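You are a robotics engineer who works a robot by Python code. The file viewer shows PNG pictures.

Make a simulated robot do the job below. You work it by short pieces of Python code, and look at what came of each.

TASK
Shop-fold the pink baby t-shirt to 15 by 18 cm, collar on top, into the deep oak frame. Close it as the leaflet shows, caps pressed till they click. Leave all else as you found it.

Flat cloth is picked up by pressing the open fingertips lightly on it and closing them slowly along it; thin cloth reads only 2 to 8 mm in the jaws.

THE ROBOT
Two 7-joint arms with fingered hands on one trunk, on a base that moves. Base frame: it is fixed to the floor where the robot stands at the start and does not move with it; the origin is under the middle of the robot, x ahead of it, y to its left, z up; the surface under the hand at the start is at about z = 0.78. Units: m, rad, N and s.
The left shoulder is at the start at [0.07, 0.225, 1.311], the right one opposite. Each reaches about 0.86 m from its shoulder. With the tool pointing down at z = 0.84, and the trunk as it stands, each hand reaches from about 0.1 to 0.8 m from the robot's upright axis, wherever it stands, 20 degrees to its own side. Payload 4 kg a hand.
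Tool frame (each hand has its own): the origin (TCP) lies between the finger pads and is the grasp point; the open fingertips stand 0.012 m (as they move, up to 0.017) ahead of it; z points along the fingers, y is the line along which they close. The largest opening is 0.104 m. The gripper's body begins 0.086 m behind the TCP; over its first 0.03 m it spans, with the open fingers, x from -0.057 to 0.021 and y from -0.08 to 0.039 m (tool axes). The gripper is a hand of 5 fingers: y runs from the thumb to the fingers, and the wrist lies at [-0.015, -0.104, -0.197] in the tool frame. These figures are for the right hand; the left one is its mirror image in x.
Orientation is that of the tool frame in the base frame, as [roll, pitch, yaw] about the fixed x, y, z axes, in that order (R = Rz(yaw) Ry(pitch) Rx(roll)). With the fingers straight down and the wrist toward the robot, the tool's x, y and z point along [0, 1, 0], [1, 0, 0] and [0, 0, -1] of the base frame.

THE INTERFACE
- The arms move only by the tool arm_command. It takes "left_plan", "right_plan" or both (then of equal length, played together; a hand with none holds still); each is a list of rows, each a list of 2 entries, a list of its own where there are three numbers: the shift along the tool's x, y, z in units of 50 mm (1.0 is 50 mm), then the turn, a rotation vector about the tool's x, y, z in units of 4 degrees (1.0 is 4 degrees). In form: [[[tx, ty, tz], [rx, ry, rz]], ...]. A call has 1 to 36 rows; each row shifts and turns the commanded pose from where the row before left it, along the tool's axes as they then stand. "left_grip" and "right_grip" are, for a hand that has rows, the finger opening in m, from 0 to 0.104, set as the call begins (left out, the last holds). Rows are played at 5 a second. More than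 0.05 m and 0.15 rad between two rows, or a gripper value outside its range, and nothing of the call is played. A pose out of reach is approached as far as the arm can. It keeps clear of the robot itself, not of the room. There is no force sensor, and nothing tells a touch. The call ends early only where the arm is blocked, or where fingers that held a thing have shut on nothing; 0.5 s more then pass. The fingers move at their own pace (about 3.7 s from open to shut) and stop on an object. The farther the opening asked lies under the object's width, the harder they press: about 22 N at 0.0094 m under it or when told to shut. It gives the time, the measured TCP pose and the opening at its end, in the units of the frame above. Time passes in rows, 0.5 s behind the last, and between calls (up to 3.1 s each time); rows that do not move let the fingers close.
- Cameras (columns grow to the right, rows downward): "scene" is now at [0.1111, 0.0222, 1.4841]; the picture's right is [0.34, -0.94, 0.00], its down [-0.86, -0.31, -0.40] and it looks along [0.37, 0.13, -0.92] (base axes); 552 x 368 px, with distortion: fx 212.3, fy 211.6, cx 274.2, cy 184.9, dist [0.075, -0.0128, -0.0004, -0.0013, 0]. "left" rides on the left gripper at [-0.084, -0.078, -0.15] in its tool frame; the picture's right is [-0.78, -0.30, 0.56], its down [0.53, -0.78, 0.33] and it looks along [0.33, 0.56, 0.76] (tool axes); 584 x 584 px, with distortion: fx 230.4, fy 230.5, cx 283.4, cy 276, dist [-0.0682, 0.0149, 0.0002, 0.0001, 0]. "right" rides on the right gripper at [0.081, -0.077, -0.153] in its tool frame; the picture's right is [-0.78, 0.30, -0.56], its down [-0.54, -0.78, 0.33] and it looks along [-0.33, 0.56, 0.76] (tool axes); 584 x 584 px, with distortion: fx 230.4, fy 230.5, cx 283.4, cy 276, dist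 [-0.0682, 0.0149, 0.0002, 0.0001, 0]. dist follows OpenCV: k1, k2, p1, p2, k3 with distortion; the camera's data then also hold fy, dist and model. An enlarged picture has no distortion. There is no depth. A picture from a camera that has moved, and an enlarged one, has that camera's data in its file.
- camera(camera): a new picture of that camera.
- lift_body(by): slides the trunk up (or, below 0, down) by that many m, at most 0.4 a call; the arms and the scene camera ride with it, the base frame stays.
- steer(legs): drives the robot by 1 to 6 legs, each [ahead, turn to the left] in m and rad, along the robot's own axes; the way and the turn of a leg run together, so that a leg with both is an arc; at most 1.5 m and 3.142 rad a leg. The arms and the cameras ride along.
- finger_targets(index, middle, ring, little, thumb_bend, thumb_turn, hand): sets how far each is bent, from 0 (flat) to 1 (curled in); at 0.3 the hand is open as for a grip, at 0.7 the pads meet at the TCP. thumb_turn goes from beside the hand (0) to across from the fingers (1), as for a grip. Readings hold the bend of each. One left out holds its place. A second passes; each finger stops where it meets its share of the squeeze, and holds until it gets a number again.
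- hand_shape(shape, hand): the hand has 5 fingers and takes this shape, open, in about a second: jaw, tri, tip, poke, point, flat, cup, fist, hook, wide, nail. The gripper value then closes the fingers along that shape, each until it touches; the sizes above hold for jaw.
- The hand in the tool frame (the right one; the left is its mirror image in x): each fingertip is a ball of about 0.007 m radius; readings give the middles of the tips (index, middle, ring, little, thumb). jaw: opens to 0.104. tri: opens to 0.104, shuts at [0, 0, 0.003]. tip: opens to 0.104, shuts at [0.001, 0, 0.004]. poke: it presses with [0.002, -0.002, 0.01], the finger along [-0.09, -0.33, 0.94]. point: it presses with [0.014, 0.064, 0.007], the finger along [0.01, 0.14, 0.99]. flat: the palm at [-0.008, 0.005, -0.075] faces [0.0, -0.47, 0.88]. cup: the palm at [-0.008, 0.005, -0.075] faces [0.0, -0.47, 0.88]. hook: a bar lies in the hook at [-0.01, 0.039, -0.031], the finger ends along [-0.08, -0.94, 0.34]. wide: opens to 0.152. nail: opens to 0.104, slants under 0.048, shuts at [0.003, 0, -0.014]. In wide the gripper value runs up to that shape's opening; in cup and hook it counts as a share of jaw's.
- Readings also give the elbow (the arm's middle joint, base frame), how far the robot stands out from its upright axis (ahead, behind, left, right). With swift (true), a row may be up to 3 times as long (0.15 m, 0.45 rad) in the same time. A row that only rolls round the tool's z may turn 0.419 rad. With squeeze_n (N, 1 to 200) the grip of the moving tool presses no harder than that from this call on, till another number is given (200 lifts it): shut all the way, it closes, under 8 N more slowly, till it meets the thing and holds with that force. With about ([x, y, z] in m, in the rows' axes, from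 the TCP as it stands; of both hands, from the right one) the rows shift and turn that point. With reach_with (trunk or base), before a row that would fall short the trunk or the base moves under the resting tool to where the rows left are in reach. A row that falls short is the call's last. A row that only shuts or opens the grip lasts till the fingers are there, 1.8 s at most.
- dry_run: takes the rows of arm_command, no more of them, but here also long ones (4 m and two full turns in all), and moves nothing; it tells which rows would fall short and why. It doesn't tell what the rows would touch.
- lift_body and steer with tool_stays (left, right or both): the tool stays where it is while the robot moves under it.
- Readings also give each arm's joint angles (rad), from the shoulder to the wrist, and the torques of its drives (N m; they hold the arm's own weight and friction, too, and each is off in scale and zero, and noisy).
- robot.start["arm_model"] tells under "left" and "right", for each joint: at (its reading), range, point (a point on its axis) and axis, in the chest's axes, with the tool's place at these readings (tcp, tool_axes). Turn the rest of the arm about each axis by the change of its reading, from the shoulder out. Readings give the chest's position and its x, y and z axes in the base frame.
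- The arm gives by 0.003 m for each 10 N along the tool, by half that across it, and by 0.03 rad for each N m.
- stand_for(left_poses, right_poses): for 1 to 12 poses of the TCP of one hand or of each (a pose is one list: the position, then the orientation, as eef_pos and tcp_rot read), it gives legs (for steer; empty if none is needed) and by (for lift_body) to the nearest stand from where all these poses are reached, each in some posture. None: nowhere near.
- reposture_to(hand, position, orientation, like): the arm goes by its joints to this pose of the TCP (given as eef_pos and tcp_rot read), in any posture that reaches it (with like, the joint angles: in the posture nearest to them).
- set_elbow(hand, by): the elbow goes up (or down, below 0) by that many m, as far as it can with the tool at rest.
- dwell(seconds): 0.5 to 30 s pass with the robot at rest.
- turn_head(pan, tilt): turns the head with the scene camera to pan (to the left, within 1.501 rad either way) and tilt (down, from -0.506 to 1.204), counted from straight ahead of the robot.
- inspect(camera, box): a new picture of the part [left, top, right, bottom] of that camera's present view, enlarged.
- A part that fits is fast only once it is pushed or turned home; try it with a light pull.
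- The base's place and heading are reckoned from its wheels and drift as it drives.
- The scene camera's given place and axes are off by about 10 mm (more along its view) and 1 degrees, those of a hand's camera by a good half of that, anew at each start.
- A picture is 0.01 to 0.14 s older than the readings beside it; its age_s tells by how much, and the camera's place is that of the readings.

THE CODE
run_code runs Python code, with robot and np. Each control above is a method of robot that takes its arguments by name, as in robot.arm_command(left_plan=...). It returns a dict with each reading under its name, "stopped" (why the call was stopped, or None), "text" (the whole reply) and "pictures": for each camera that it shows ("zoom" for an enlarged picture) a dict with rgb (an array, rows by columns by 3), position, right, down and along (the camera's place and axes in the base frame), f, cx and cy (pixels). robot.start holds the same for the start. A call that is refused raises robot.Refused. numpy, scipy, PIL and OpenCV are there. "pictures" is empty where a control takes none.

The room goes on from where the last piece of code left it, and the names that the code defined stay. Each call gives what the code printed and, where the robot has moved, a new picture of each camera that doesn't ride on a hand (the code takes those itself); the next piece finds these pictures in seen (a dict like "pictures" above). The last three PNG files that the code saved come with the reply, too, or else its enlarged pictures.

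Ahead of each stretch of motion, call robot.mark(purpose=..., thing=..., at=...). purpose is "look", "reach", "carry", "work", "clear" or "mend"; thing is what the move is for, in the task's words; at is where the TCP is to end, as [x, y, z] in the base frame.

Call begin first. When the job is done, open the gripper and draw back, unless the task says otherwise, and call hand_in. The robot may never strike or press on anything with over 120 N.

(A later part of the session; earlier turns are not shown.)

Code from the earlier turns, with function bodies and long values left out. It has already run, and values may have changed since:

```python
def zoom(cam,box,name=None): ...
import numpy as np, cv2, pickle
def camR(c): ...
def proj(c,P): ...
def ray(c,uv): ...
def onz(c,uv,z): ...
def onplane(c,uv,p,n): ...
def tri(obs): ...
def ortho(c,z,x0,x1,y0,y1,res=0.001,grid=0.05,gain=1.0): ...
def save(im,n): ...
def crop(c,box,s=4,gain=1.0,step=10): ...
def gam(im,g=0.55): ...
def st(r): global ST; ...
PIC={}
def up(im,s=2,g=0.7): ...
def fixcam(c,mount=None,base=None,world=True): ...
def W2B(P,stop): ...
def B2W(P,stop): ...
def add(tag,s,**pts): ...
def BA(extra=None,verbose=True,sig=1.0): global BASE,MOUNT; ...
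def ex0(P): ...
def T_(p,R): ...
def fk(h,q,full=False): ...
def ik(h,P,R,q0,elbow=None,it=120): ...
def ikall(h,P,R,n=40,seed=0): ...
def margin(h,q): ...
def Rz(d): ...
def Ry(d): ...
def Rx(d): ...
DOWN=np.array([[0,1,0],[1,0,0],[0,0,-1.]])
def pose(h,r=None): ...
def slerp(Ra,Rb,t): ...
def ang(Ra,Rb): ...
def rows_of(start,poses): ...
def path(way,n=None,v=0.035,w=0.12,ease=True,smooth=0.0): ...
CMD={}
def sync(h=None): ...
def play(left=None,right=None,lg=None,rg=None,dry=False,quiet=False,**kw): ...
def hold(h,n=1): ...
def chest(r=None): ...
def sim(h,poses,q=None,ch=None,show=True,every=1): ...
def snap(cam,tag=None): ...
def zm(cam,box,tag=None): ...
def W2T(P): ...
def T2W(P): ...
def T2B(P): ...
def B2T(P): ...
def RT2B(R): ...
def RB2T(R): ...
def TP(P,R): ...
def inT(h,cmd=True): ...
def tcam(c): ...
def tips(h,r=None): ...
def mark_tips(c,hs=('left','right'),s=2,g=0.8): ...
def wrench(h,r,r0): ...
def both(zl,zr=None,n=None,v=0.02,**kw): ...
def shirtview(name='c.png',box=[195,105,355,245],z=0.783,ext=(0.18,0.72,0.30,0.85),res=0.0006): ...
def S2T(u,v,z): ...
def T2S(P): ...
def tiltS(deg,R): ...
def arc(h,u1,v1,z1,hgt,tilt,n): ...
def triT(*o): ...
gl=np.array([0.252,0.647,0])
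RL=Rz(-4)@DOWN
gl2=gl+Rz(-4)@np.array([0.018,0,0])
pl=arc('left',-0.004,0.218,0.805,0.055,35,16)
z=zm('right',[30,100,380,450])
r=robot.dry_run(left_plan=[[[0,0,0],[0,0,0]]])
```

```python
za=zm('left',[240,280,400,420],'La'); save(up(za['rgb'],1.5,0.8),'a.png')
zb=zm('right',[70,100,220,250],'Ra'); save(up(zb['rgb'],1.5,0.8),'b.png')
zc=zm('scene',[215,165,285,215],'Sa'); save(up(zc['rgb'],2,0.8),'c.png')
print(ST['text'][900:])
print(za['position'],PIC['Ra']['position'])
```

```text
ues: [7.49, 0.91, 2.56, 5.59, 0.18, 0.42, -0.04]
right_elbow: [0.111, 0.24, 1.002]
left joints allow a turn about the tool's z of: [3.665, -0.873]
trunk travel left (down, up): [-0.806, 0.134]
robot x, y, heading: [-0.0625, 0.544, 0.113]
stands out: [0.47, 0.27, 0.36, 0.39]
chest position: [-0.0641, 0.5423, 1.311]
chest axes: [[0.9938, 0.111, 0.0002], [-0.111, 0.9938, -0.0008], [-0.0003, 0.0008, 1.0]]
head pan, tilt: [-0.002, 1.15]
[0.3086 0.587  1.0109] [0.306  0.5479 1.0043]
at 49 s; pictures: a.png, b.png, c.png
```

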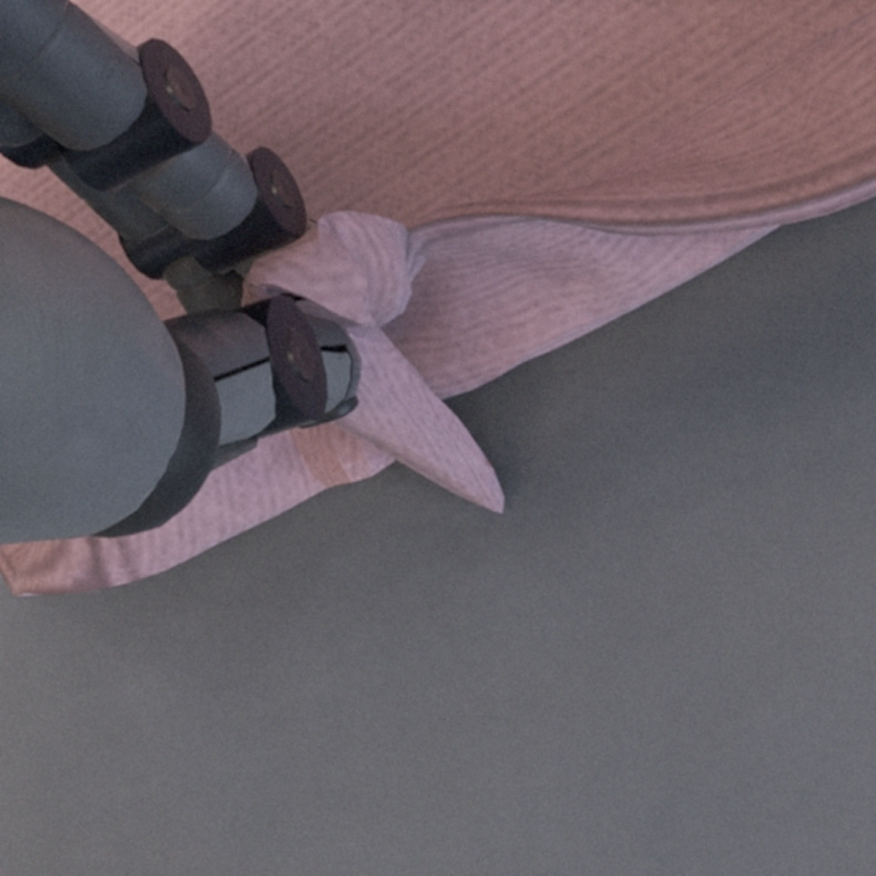

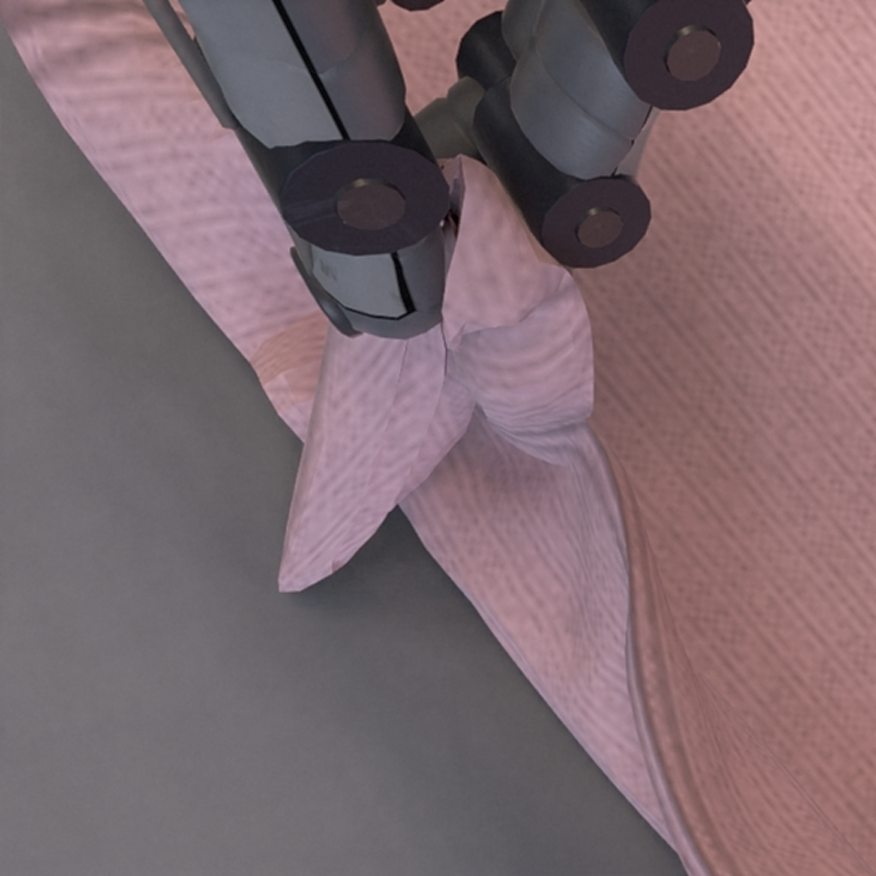

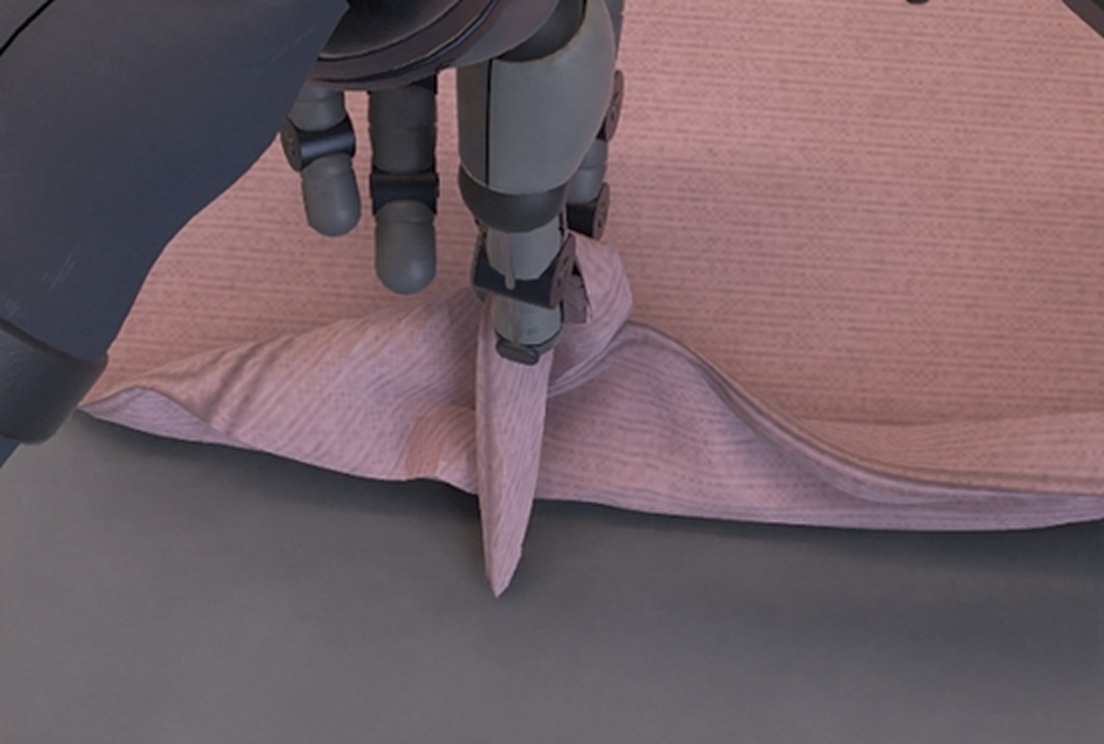

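```python
print(triT(('La',1.5,(502,512)),('Ra',1.5,(284,590)),('Sa',2,(498,597))))
r=st(robot.dwell(seconds=0.5)); print(r['left_eef_pos'],r['left_joint torques'],r['left_fingertips'],r['right_joint torques'],r['time_s'])
print(B2T(pose('left')[0]))
```

```text
(array([0.3089, 0.65  , 0.7805]), [0.0006, 0.0004, 0.0003])
[0.3185, 0.6713, 0.8422] [18.24, -3.6, 5.74, 11.54, -1.55, 2.89, 0.12] [[-0.0059, 0.0037, 0.0037], [0.007, 0.0038, 0.006], [0.0276, -0.0006, 0.002], [0.0433, 0.0001, -0.0118], [-0.001, -0.0094, 0.0051]] [7.92, 0.58, 2.74, 5.81, 0.15, 0.42, 0.01] 50.0
[0.3628 0.6407 0.8422]
at 50 s; pictures: scene
```

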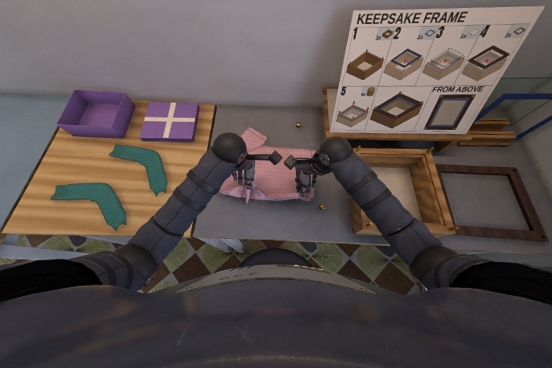

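```python
Pc,Rc=inT('left')
A=np.array([0.309,0.650,0.7805])
robot.mark(purpose='mend',thing='pink baby t-shirt, free the snagged sleeve tip',at=list(T2B(A+[0.005,0,0.09])))
pl=path([CMD['left'],TP([0.345,0.644,0.842],Rc),TP([0.315,0.648,0.845],Rc)],n=6,smooth=0.01)
r=play(left=pl); r0=r; print(r['left_joint torques'])
for z_ in (0.858,0.868,0.876):
    r=play(left=[TP([0.315,0.648,z_],Rc)]); print(z_,wrench('left',r,r0),r['left_joint torques'])
    if z_>0.86 and abs(pose('left')[0][2]-z_)<0.002: break
za=zm('left',[240,280,400,420],'La'); save(up(za['rgb'],1.5,0.8),'a.png')
zb=zm('right',[0,60,220,280],'Ra'); save(up(zb['rgb'],1.5,0.8),'b.png')
zc=zm('scene',[215,165,285,215],'Sa'); save(up(zc['rgb'],2,0.8),'c.png')
```

```text
left at [0.2704 0.6743 0.8453] err [ 0.1274 -0.3536  0.3   ] rot [ 0.   -0.29  0.19] grip 0.0
[6.69, 0.19, 1.8, 6.47, -0.02, 0.18, -0.12]
left at [0.2698 0.6749 0.8546] err [-0.4726  0.2464 -3.4   ] rot [ 0.   -0.12  0.19] grip 0.0
0.858 [-0.1258  0.0893 -6.9933] [8.43, -0.76, 2.48, 8.84, -0.09, 0.45, -0.08]
left at [0.2695 0.6753 0.8624] err [-0.7726  0.6464 -5.6   ] rot [ 0.   -0.12  0.19] grip 0.0
0.868 [ -0.7896   0.6419 -16.1528] [11.52, -2.26, 3.34, 11.49, 0.04, 0.78, -0.06]
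left at [0.2692 0.6748 0.872 ] err [-1.0726  0.1464 -4.    ] rot [ 0.11 -0.    0.13] grip 0.0
0.876 [ -2.3798   1.8123 -12.8261] [11.34, -2.85, 2.82, 10.5, -0.31, 0.95, 0.03]
at 54 s; pictures: scene, a.png, b.png, c.png
```

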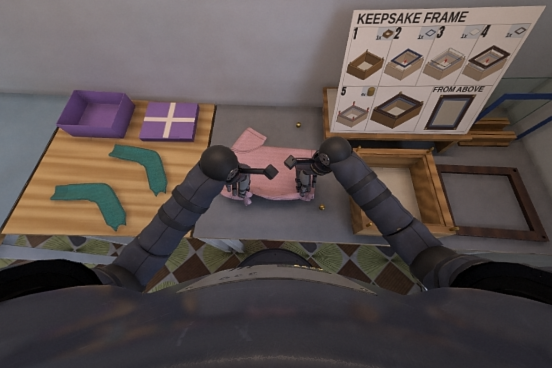

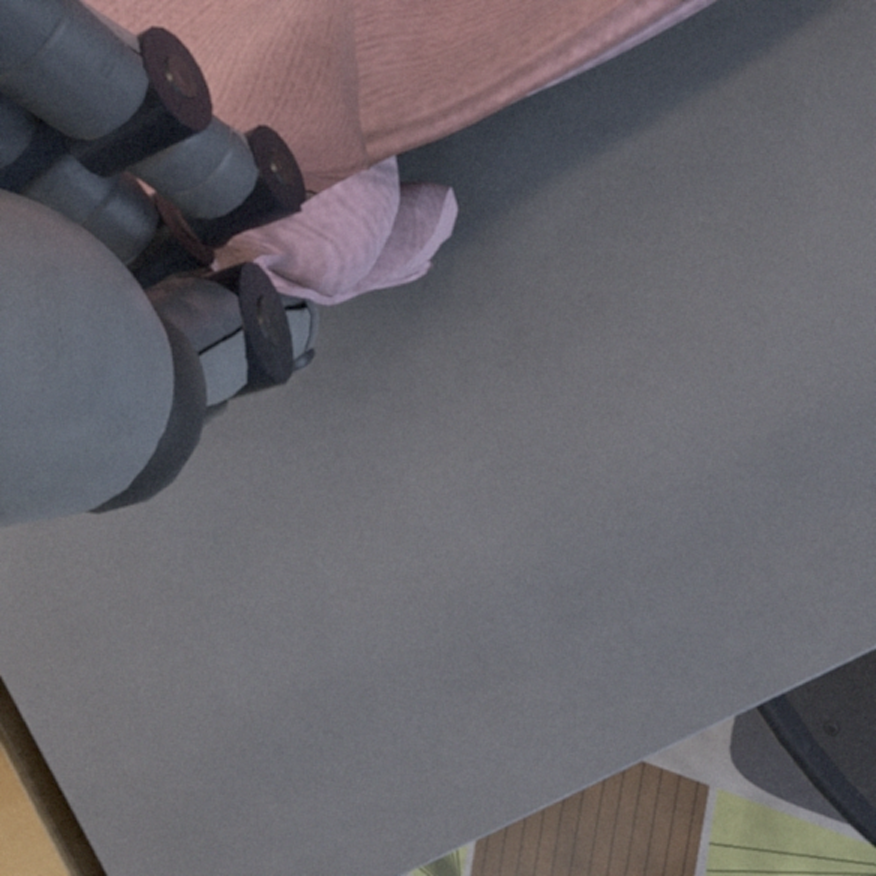

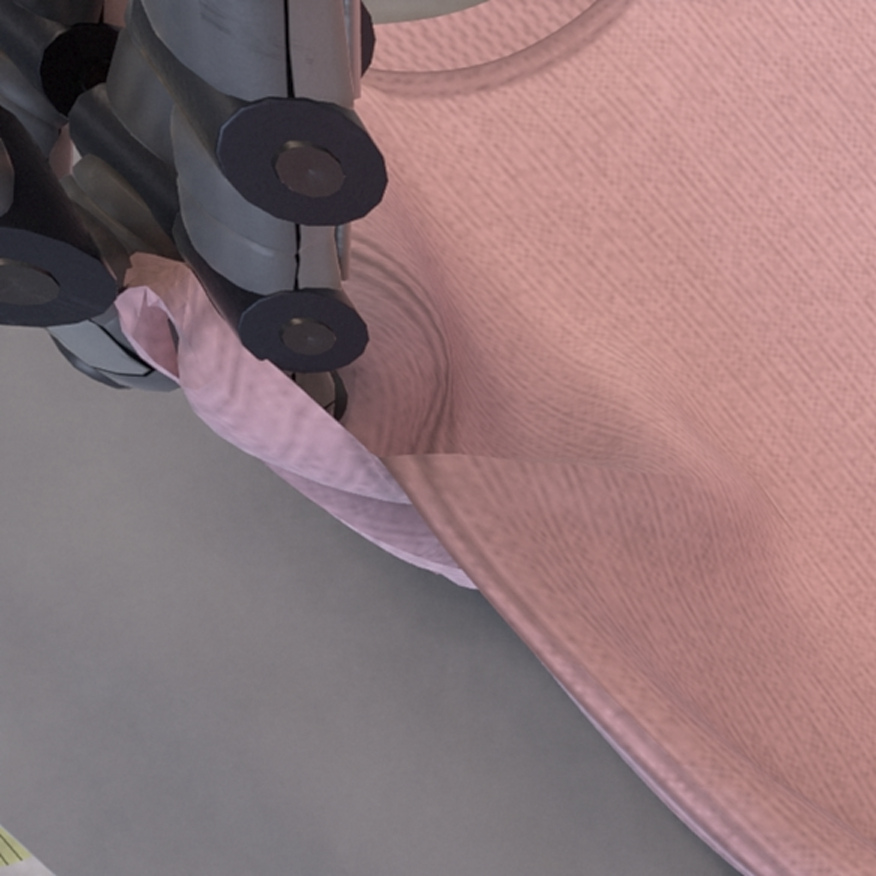

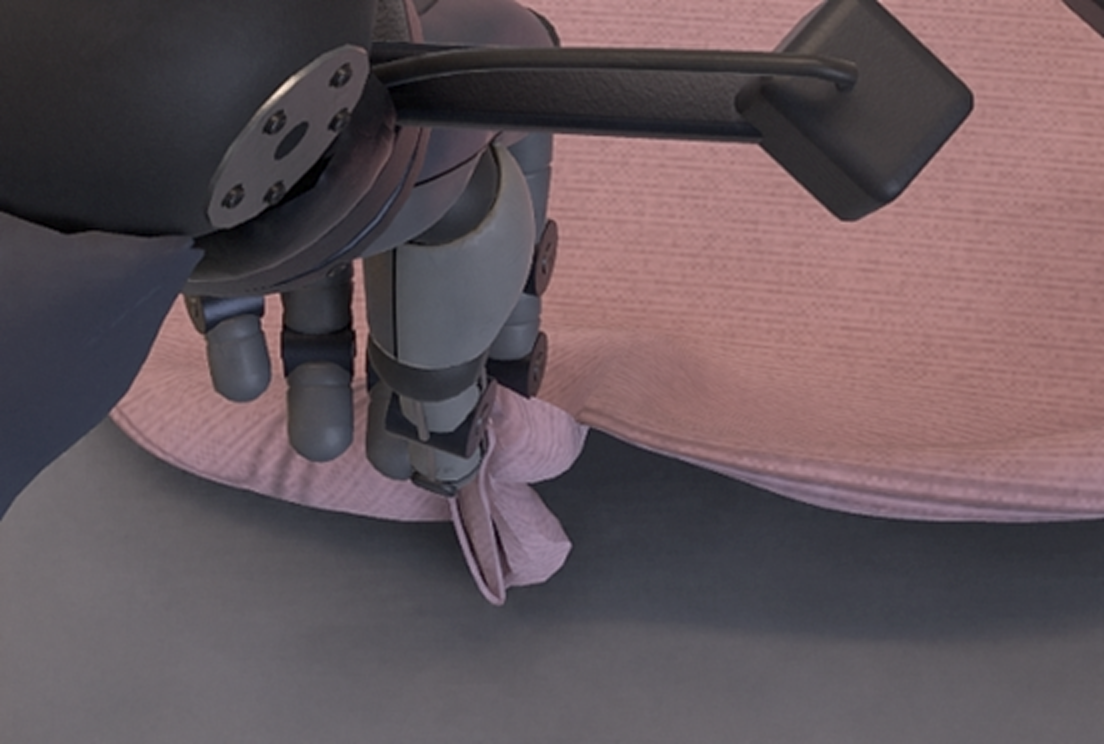

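```python
print(triT(('La',1.5,(427,272)),('Sa',2,(497,603))))
print(triT(('La',1.5,(456,205)),('Sa',2,(570,545))))
print(triT(('La',1.5,(325,302)),('Sa',2,(497,603))))
print(B2T(tips('left')),ST['left_fingertips'])
za=zm('left',[290,285,350,345],'Lb'); save(up(za['rgb'],1.5,0.8),'a.png')
zc=zm('scene',[235,185,265,210],'Sb'); save(up(zc['rgb'],2,0.8),'c.png')
```

```text
(array([0.3047, 0.6481, 0.7931]), [0.0004, 0.0004])
(array([0.3122, 0.6301, 0.8124]), [0.0001, 0.0001])
(array([0.3043, 0.6519, 0.8183]), [0.0106, 0.0106])
[[0.3197 0.6403 0.8634]
 [0.313  0.6602 0.8686]
 [0.3145 0.6759 0.8704]
 [0.3215 0.6911 0.8829]
 [0.3126 0.6512 0.8708]] [[-0.0075, 0.0091, 0.0055], [0.0119, -0.0003, 0.0038], [0.0276, -0.0006, 0.002], [0.0433, 0.0001, -0.0118], [0.0029, -0.001, 0.0017]]
at 54 s; pictures: a.png, c.png
```

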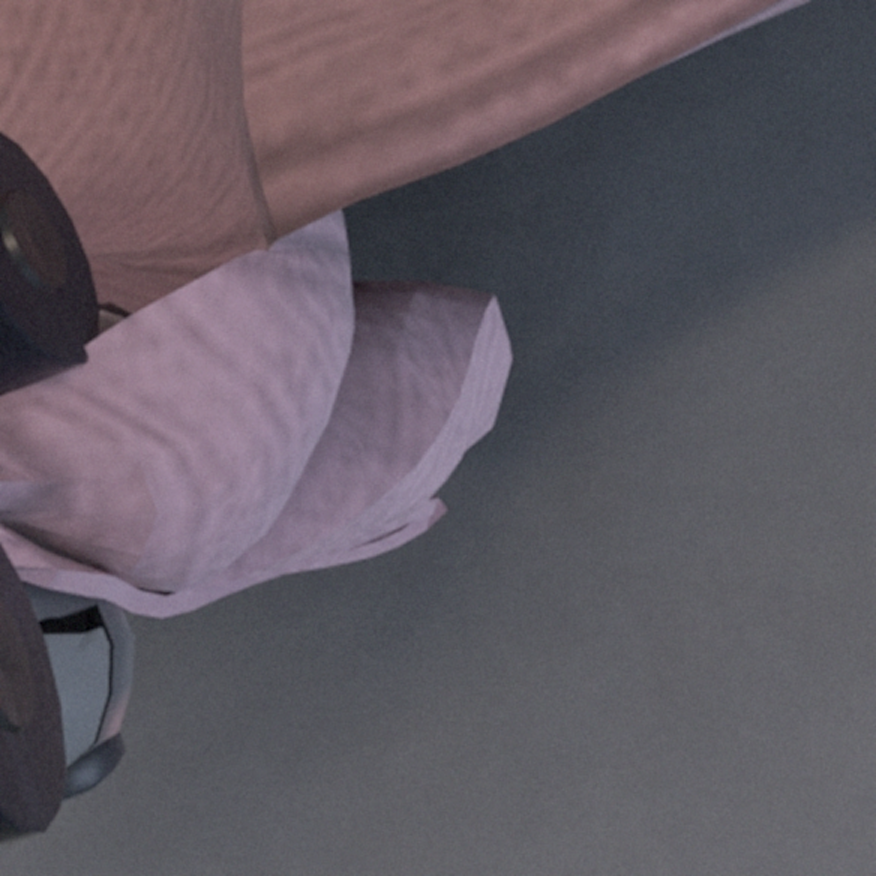

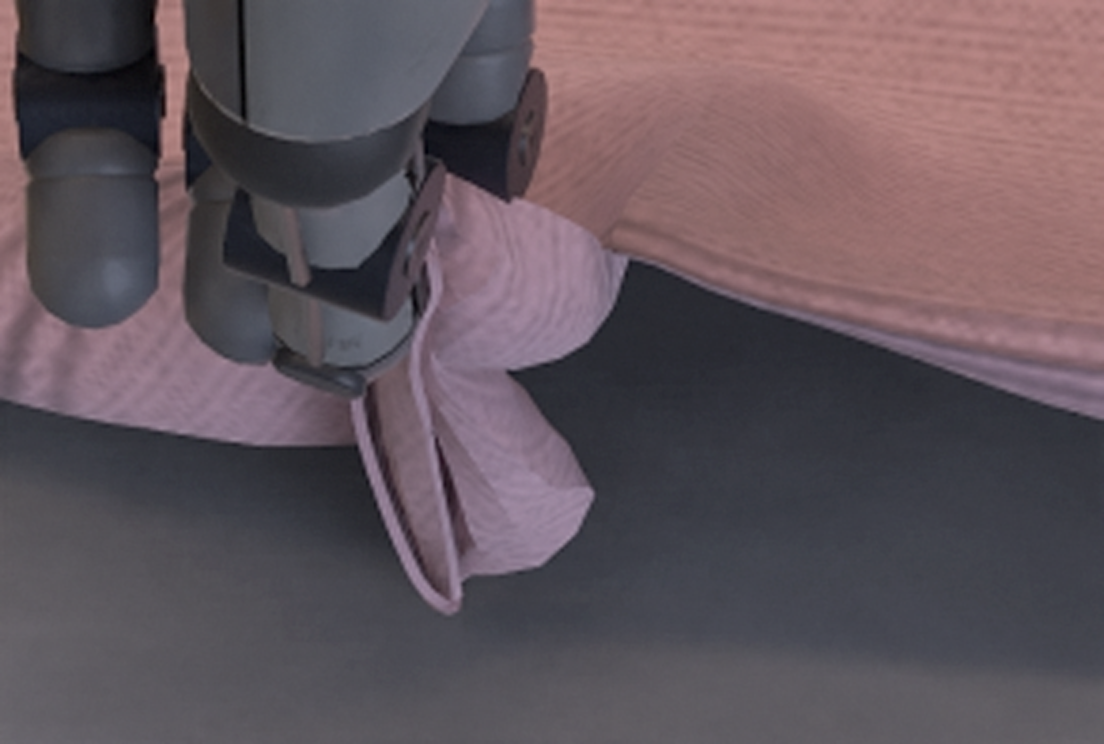

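```python
for z_ in (0.882,0.888):
    r=play(left=[TP([0.312,0.648,z_],Rc)]); print(z_,wrench('left',r,r0),r['left_fingertips'])
    if abs(pose('left')[0][2]-z_)<0.002: break
za=zm('left',[240,260,400,400],'La'); save(up(za['rgb'],1.5,0.8),'a.png')
zb=zm('right',[0,60,220,280],'Ra'); save(up(zb['rgb'],1.5,0.8),'b.png')
zc=zm('scene',[215,165,285,215],'Sa'); save(up(zc['rgb'],2,0.8),'c.png')
```

```text
left at [0.2667 0.675  0.8775] err [-0.5829  0.5941 -4.5   ] rot [0.11 0.11 0.14] grip 0.0
0.882 [ -2.026    1.5632 -16.1663] [[-0.0072, 0.0107, 0.0056], [0.0122, 0.0009, 0.0038], [0.0276, -0.0006, 0.002], [0.0433, 0.0001, -0.0118], [0.0012, 0.0012, 0.0016]]
left at [0.267  0.6751 0.8836] err [-0.2829  0.6941 -4.4   ] rot [ 0.   -0.01  0.19] grip 0.0
0.888 [ -2.1381   1.1341 -15.7653] [[-0.0072, 0.0107, 0.0056], [0.0122, 0.0009, 0.0038], [0.0276, -0.0006, 0.002], [0.0433, 0.0001, -0.0118], [0.0012, 0.0012, 0.0016]]
at 56 s; pictures: scene, a.png, b.png, c.png
```

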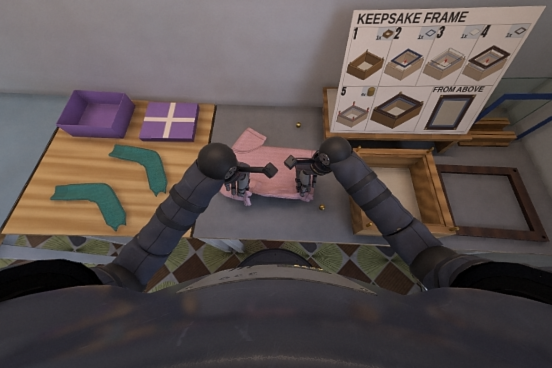

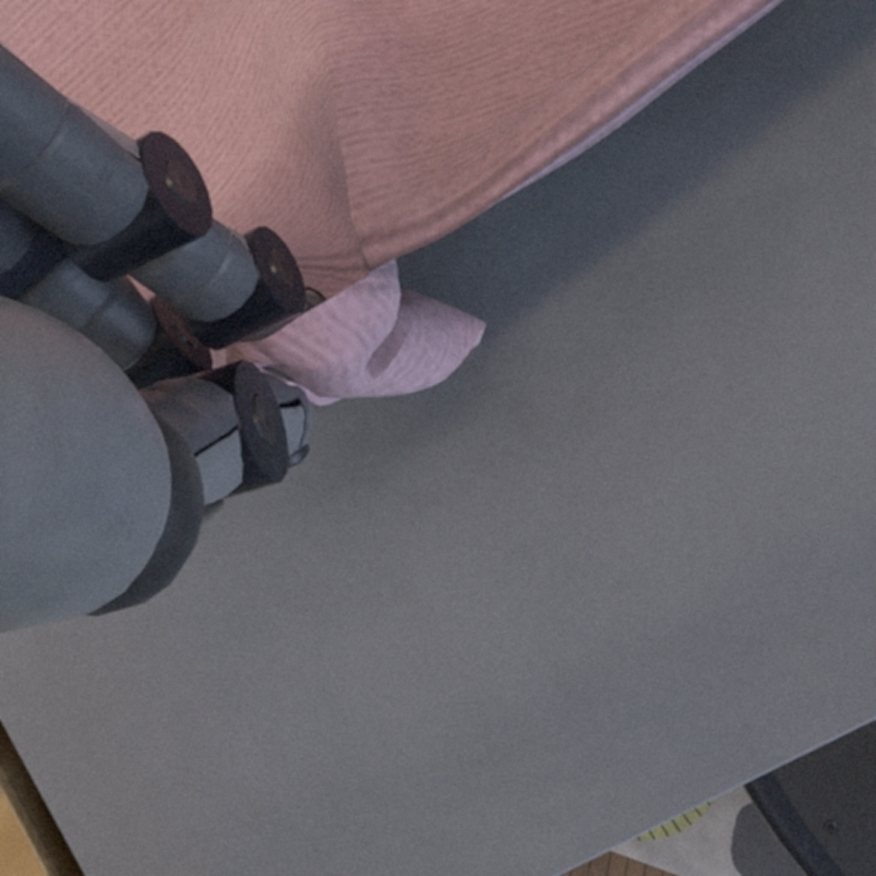

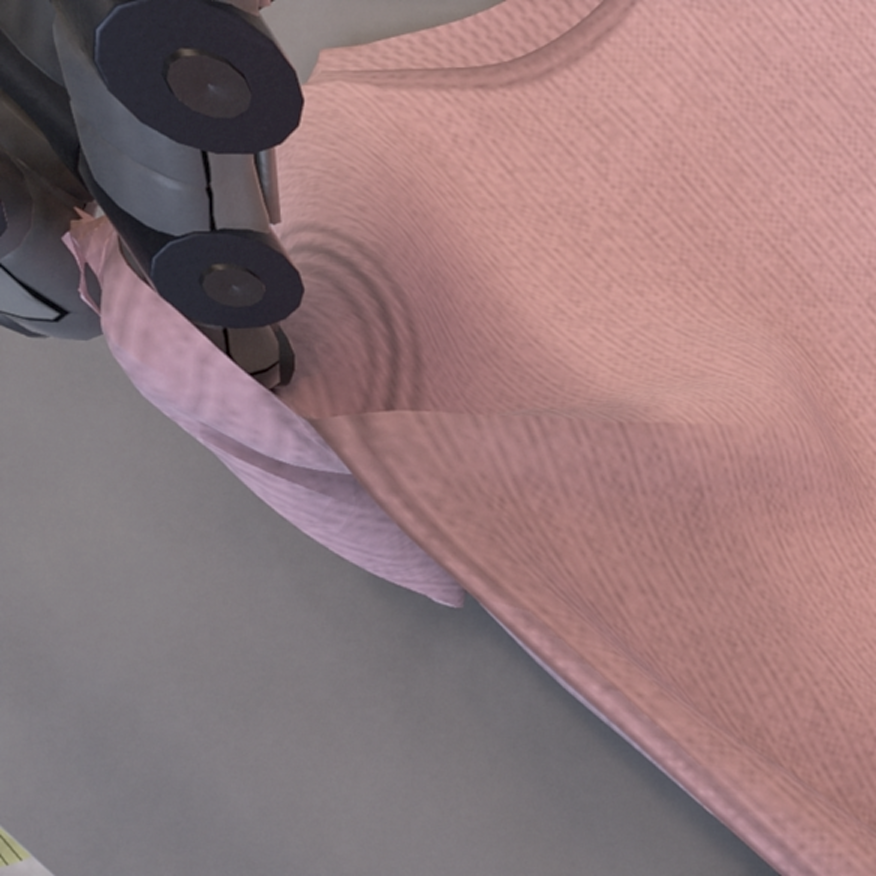

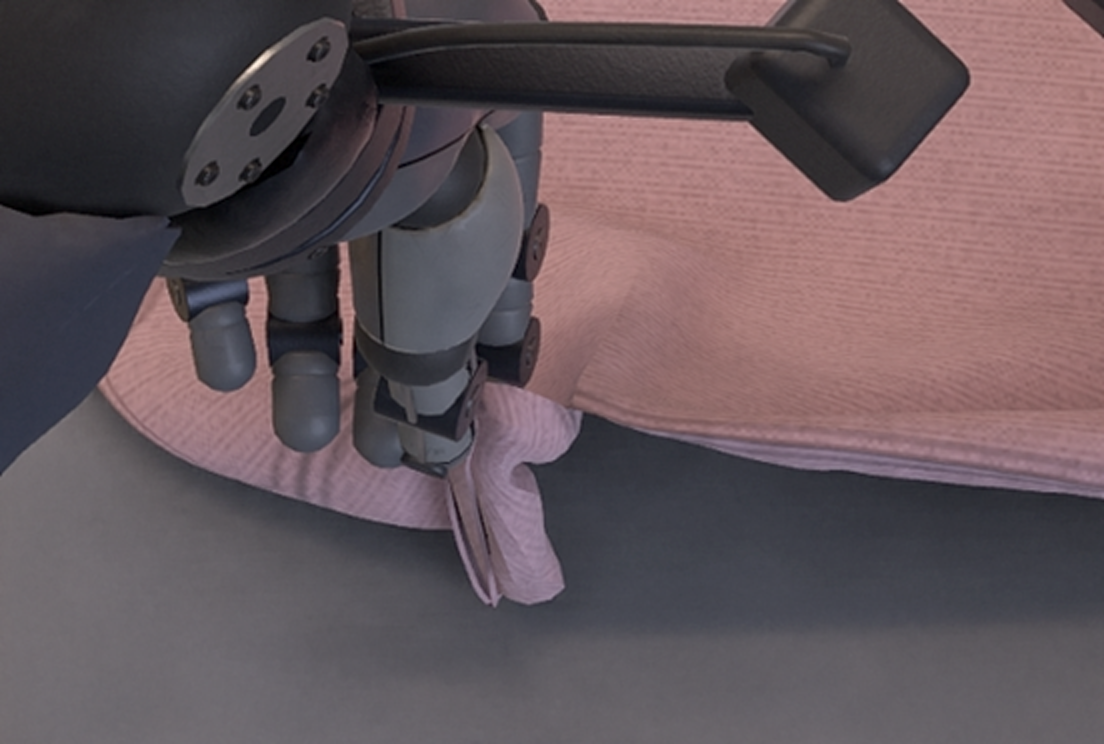

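```python
print(triT(('La',1.5,(485,328)),('Ra',1.5,(462,605)),('Sa',2,(561,590))))
for z_ in (0.78,0.79,0.80,0.82,0.84): 
    P=onz(tcam('Sa'),np.array((493,605))/2,z_); print(P,proj(tcam('La'),P)*1.5,proj(tcam('Ra'),P)*1.5)
print(triT(('La',1.5,(368,267)),('Ra',1.5,(312,418)),('Sa',2,(578,402))))
c=shirtview()
```

```text
(array([0.3057, 0.6332, 0.8   ]), [0.0007, 0.0004, 0.0004])
[0.3081 0.6506 0.78  ] [436.0712 346.1659] [460.7975 567.5768]
[0.305  0.6491 0.79  ] [438.9567 361.3179] [429.5552 565.5225]
[0.3019 0.6475 0.8   ] [442.078 377.708] [394.7645 563.2349]
[0.2956 0.6444 0.82  ] [449.1537 414.8636] [311.81   557.7804]
[0.2893 0.6414 0.84  ] [457.6117 459.2772] [204.4737 550.7226]
(array([0.3219, 0.6234, 0.874 ]), [0.0011, 0.0006, 0.0005])
at 56 s; pictures: c.png
```

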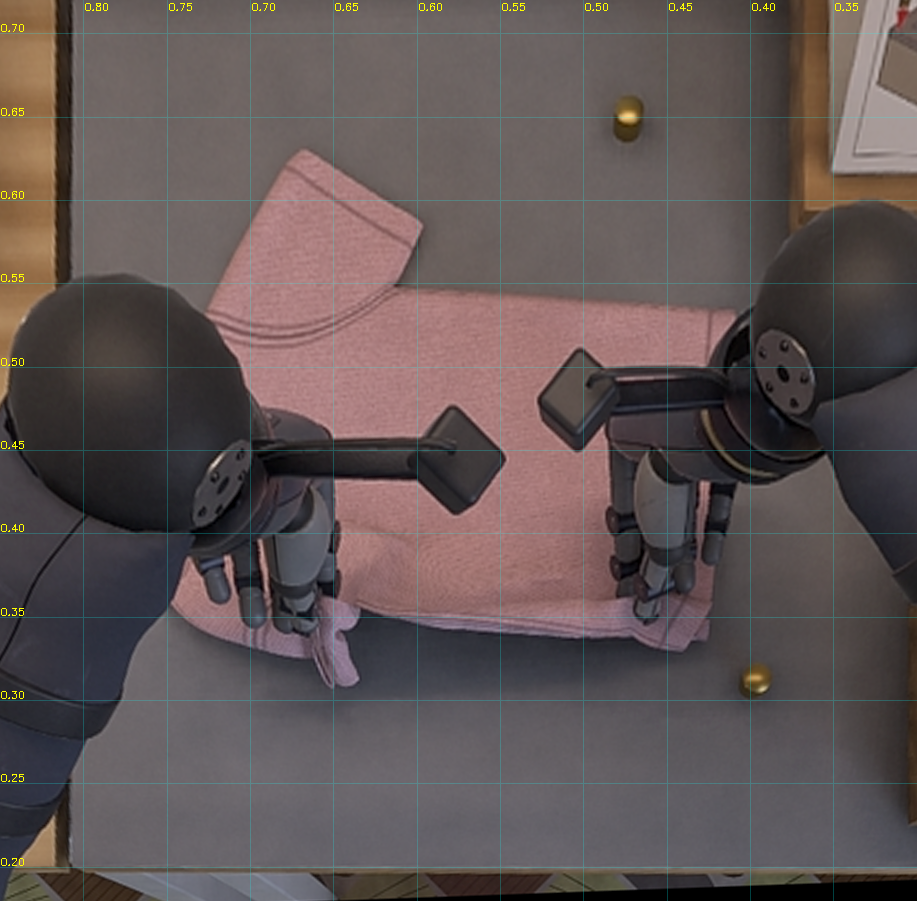

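```python
Rn=tiltS(25,Rz(-20)@DOWN)
robot.mark(purpose='mend',thing='pink baby t-shirt, lay the sleeve down to grip it beside the snag',at=list(T2B([0.375,0.648,0.808])))
pl=path([CMD['left'],TP([0.325,0.648,0.862],Rc),TP([0.362,0.648,0.835],Rn),TP([0.378,0.648,0.808],Rn)],n=9,smooth=0.015)
r=play(left=pl); print(wrench('left',r,r0))
za=zm('left',[220,260,420,460],'La'); save(up(za['rgb'],1.5,0.8),'a.png')
zb=zm('right',[50,90,270,310],'Ra'); save(up(zb['rgb'],1.5,0.8),'b.png')
zc=zm('scene',[215,165,285,215],'Sa'); save(up(zc['rgb'],2,0.8),'c.png')
```

```text
left at [0.3326 0.6802 0.8089] err [-0.4575  0.3447  0.9   ] rot [-0.12  0.04 -0.02] grip 0.0
[-3.7239  0.3136 -0.923 ]
at 58 s; pictures: scene, a.png, b.png, c.png
```

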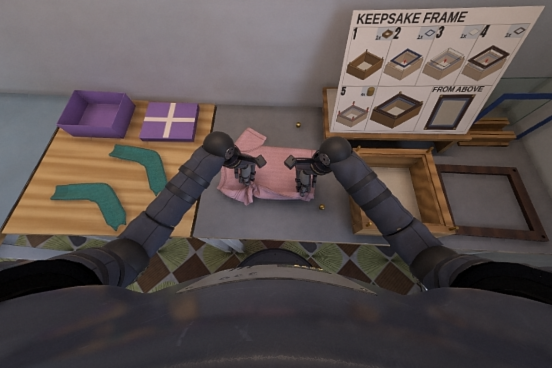

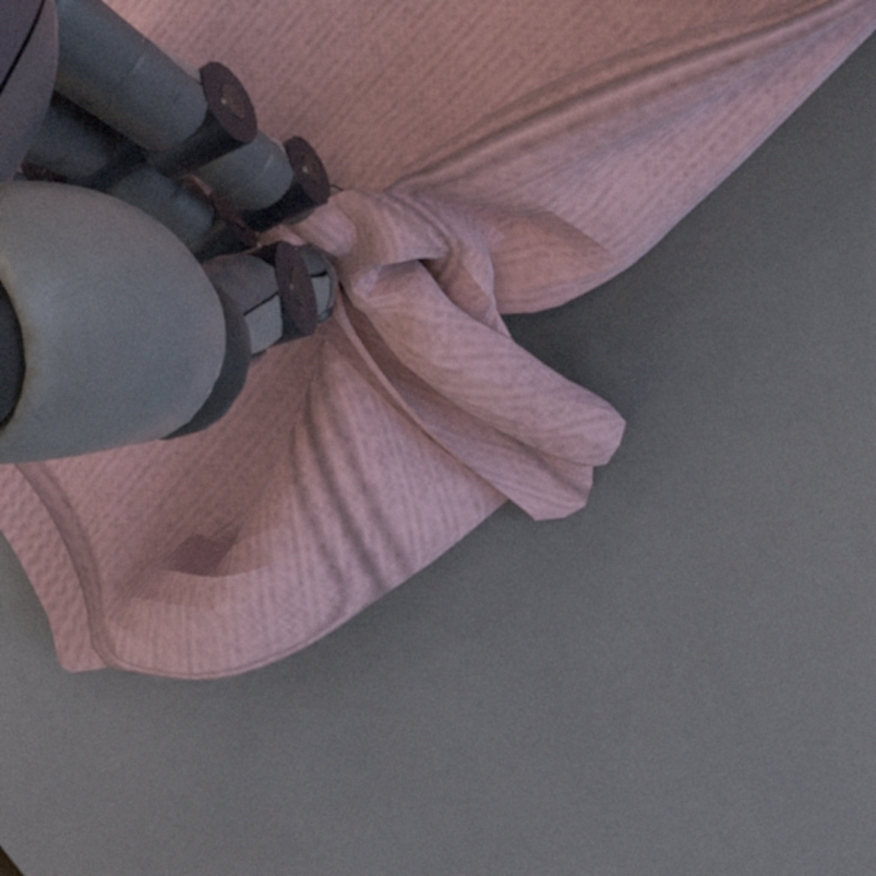

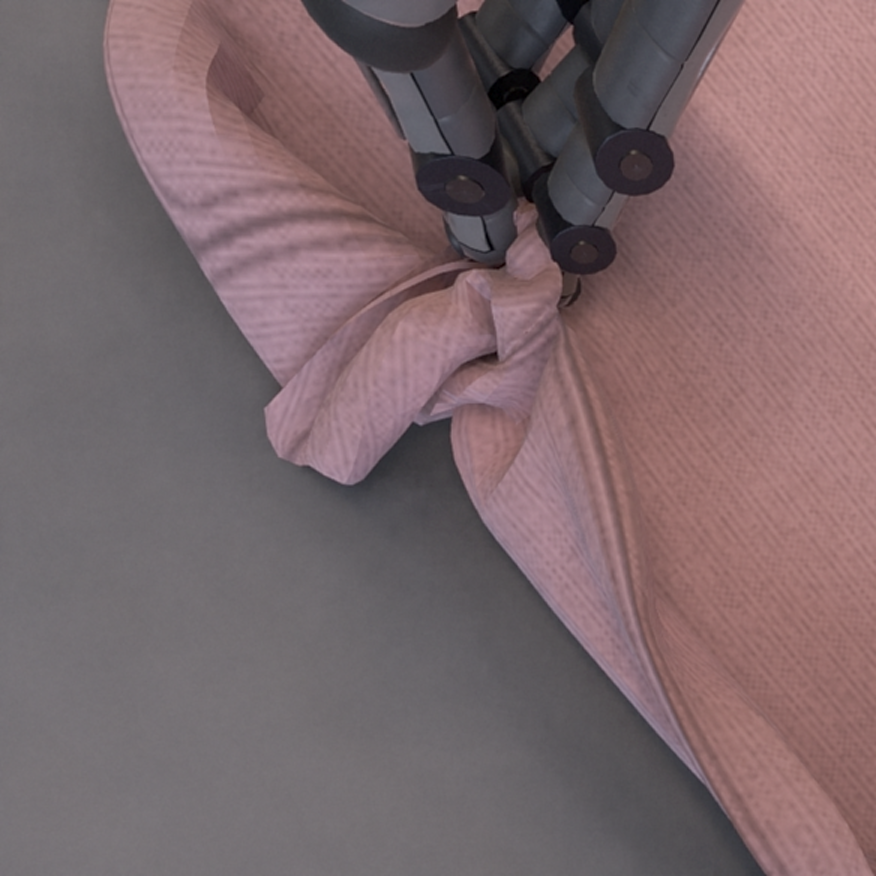

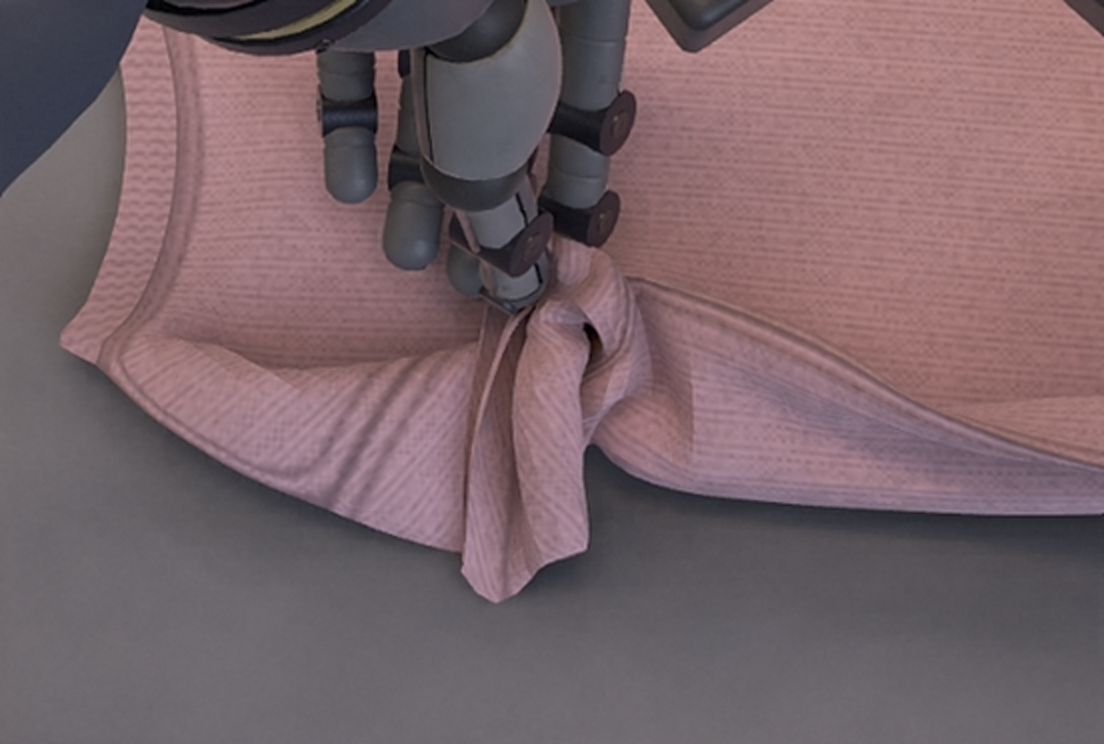

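```python
RL=Rz(-12)@DOWN
r=play(left=hold('left',3),lg=0.036,quiet=True)
pl=path([CMD['left'],TP([0.382,0.648,0.84],Rn),TP([0.315,0.646,0.835],RL)],n=8,smooth=0.015)
robot.mark(purpose='mend',thing='pink baby t-shirt, grip the cuff beside the snag',at=list(T2B([0.315,0.646,0.795])))
r=play(left=pl)
za=zm('left',[220,240,420,440],'La'); save(up(za['rgb'],1.5,0.8),'a.png')
zb=zm('right',[50,90,270,310],'Ra'); save(up(zb['rgb'],1.5,0.8),'b.png')
zc=zm('scene',[215,165,285,215],'Sa'); save(up(zc['rgb'],2,0.8),'c.png')
```

```text
left at [0.2705 0.6725 0.8356] err [ 0.0622 -0.1604  0.6   ] rot [-0.03 -0.2  -0.12] grip 0.0352
at 62 s; pictures: scene, a.png, b.png, c.png
```

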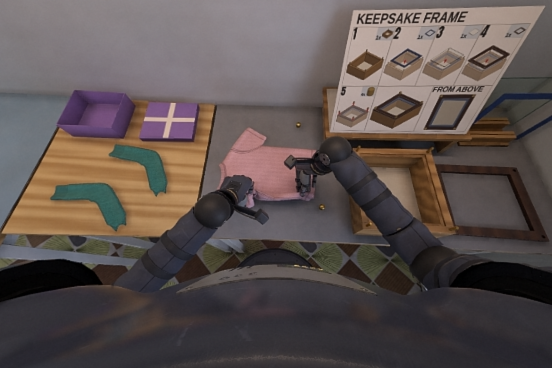

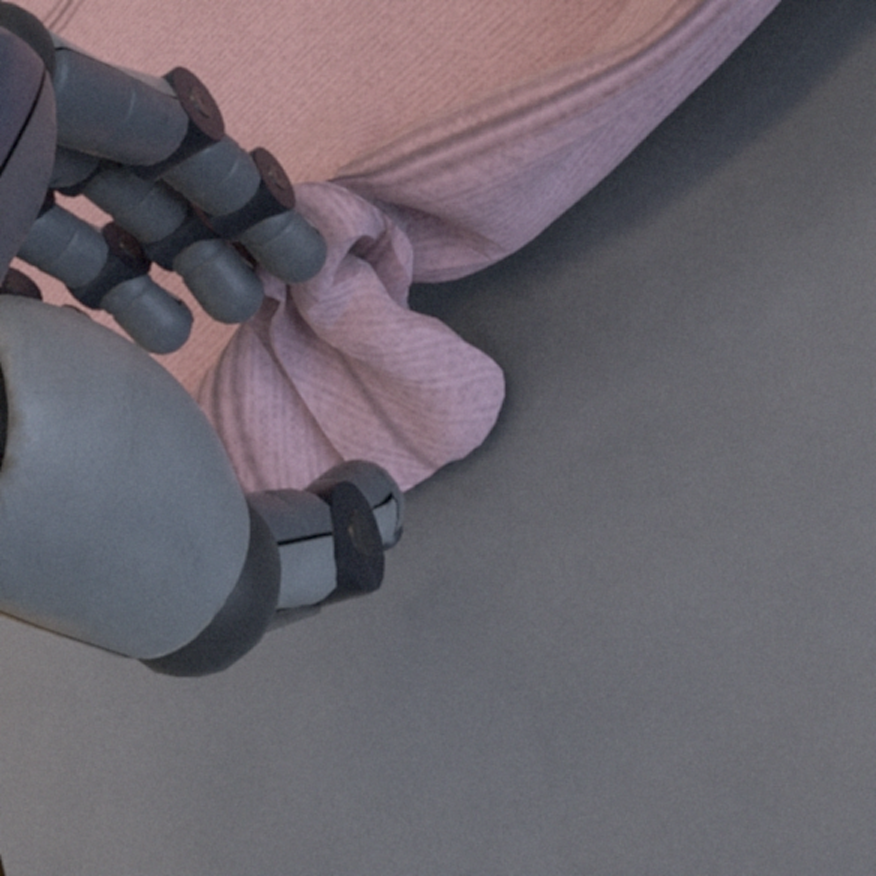

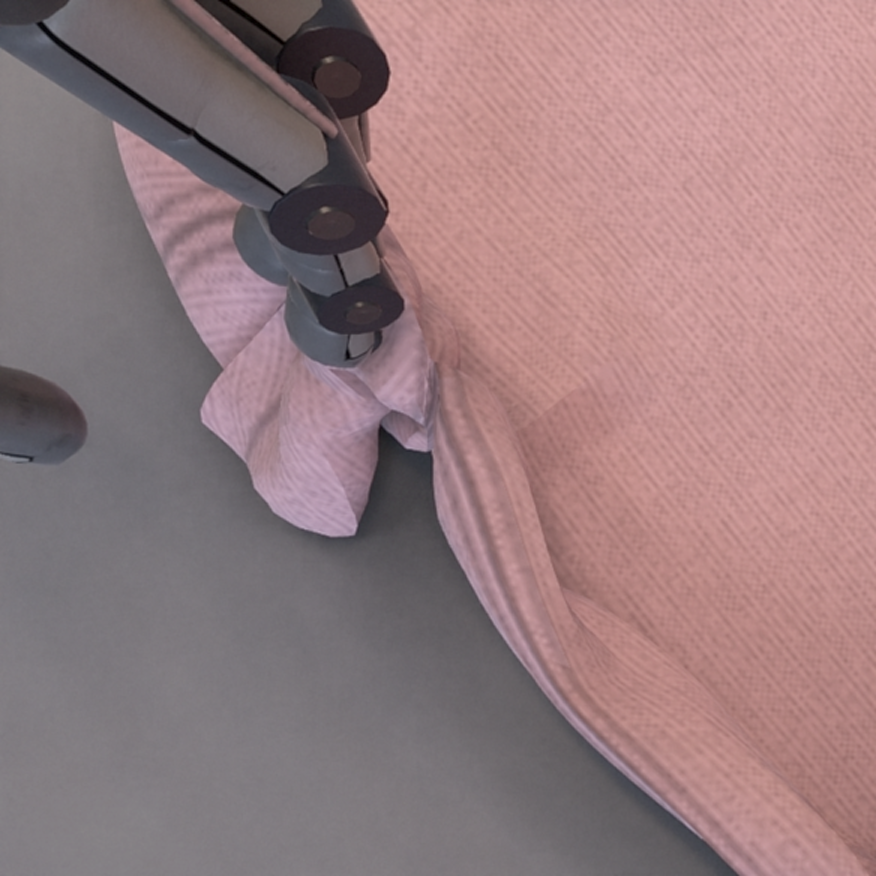

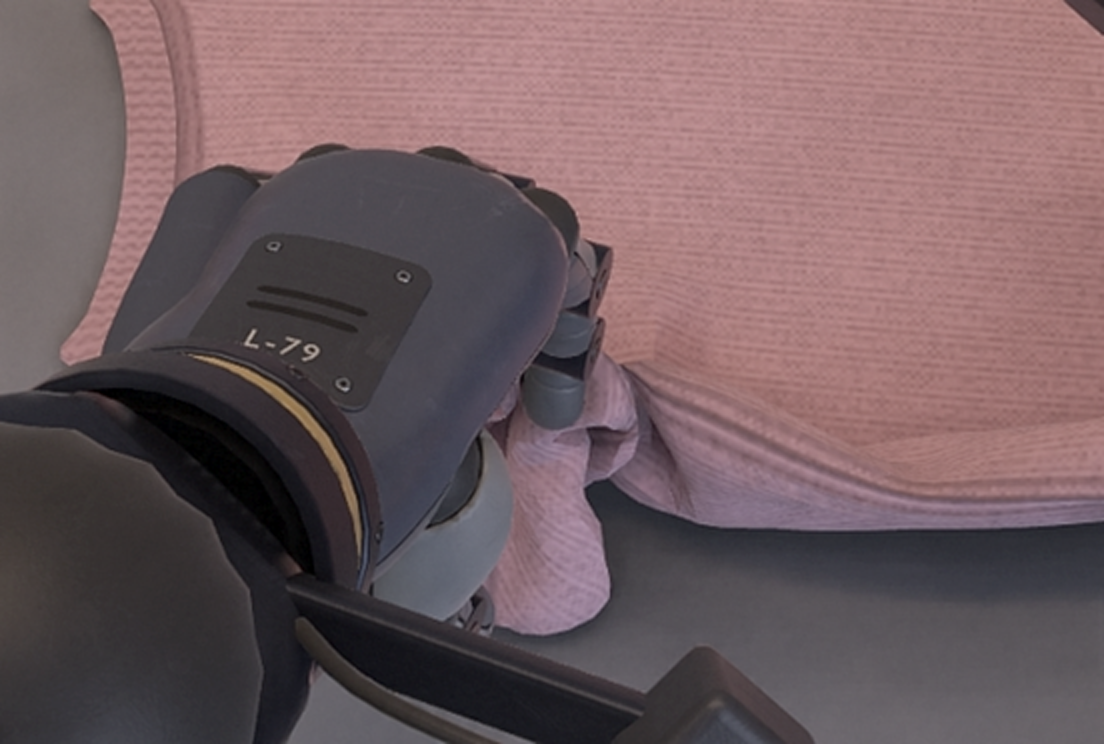

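```python
r=play(left=path([CMD['left'],TP([0.308,0.646,0.82],RL),TP([0.308,0.646,0.7955],RL)],n=5,smooth=0.005))
r=play(left=path([CMD['left'],TP([0.313,0.646,0.7955],RL)],n=7,ease=False)+[TP([0.313,0.646,0.7955],RL)]*2,lg=0.0)
print(r['left_fingertips']); r0=r
za=zm('left',[220,240,420,440],'La'); save(up(za['rgb'],1.5,0.8),'a.png')
zb=zm('right',[50,90,270,310],'Ra'); save(up(zb['rgb'],1.5,0.8),'b.png')
```

```text
left at [0.2643 0.6719 0.7991] err [ 0.8383 -0.1824  3.6   ] rot [-0.19 -0.59 -0.06] grip 0.0354
left at [0.2679 0.6715 0.7981] err [-0.5446 -0.9953  2.6   ] rot [-0.16 -0.36 -0.12] grip 0.0
[[-0.0048, 0.0083, 0.0056], [0.012, 0.003, 0.0046], [0.0277, 0.0006, -0.0001], [0.0433, 0.0022, -0.0121], [-0.0011, -0.0038, 0.0042]]
at 67 s; pictures: scene, a.png, b.png
```

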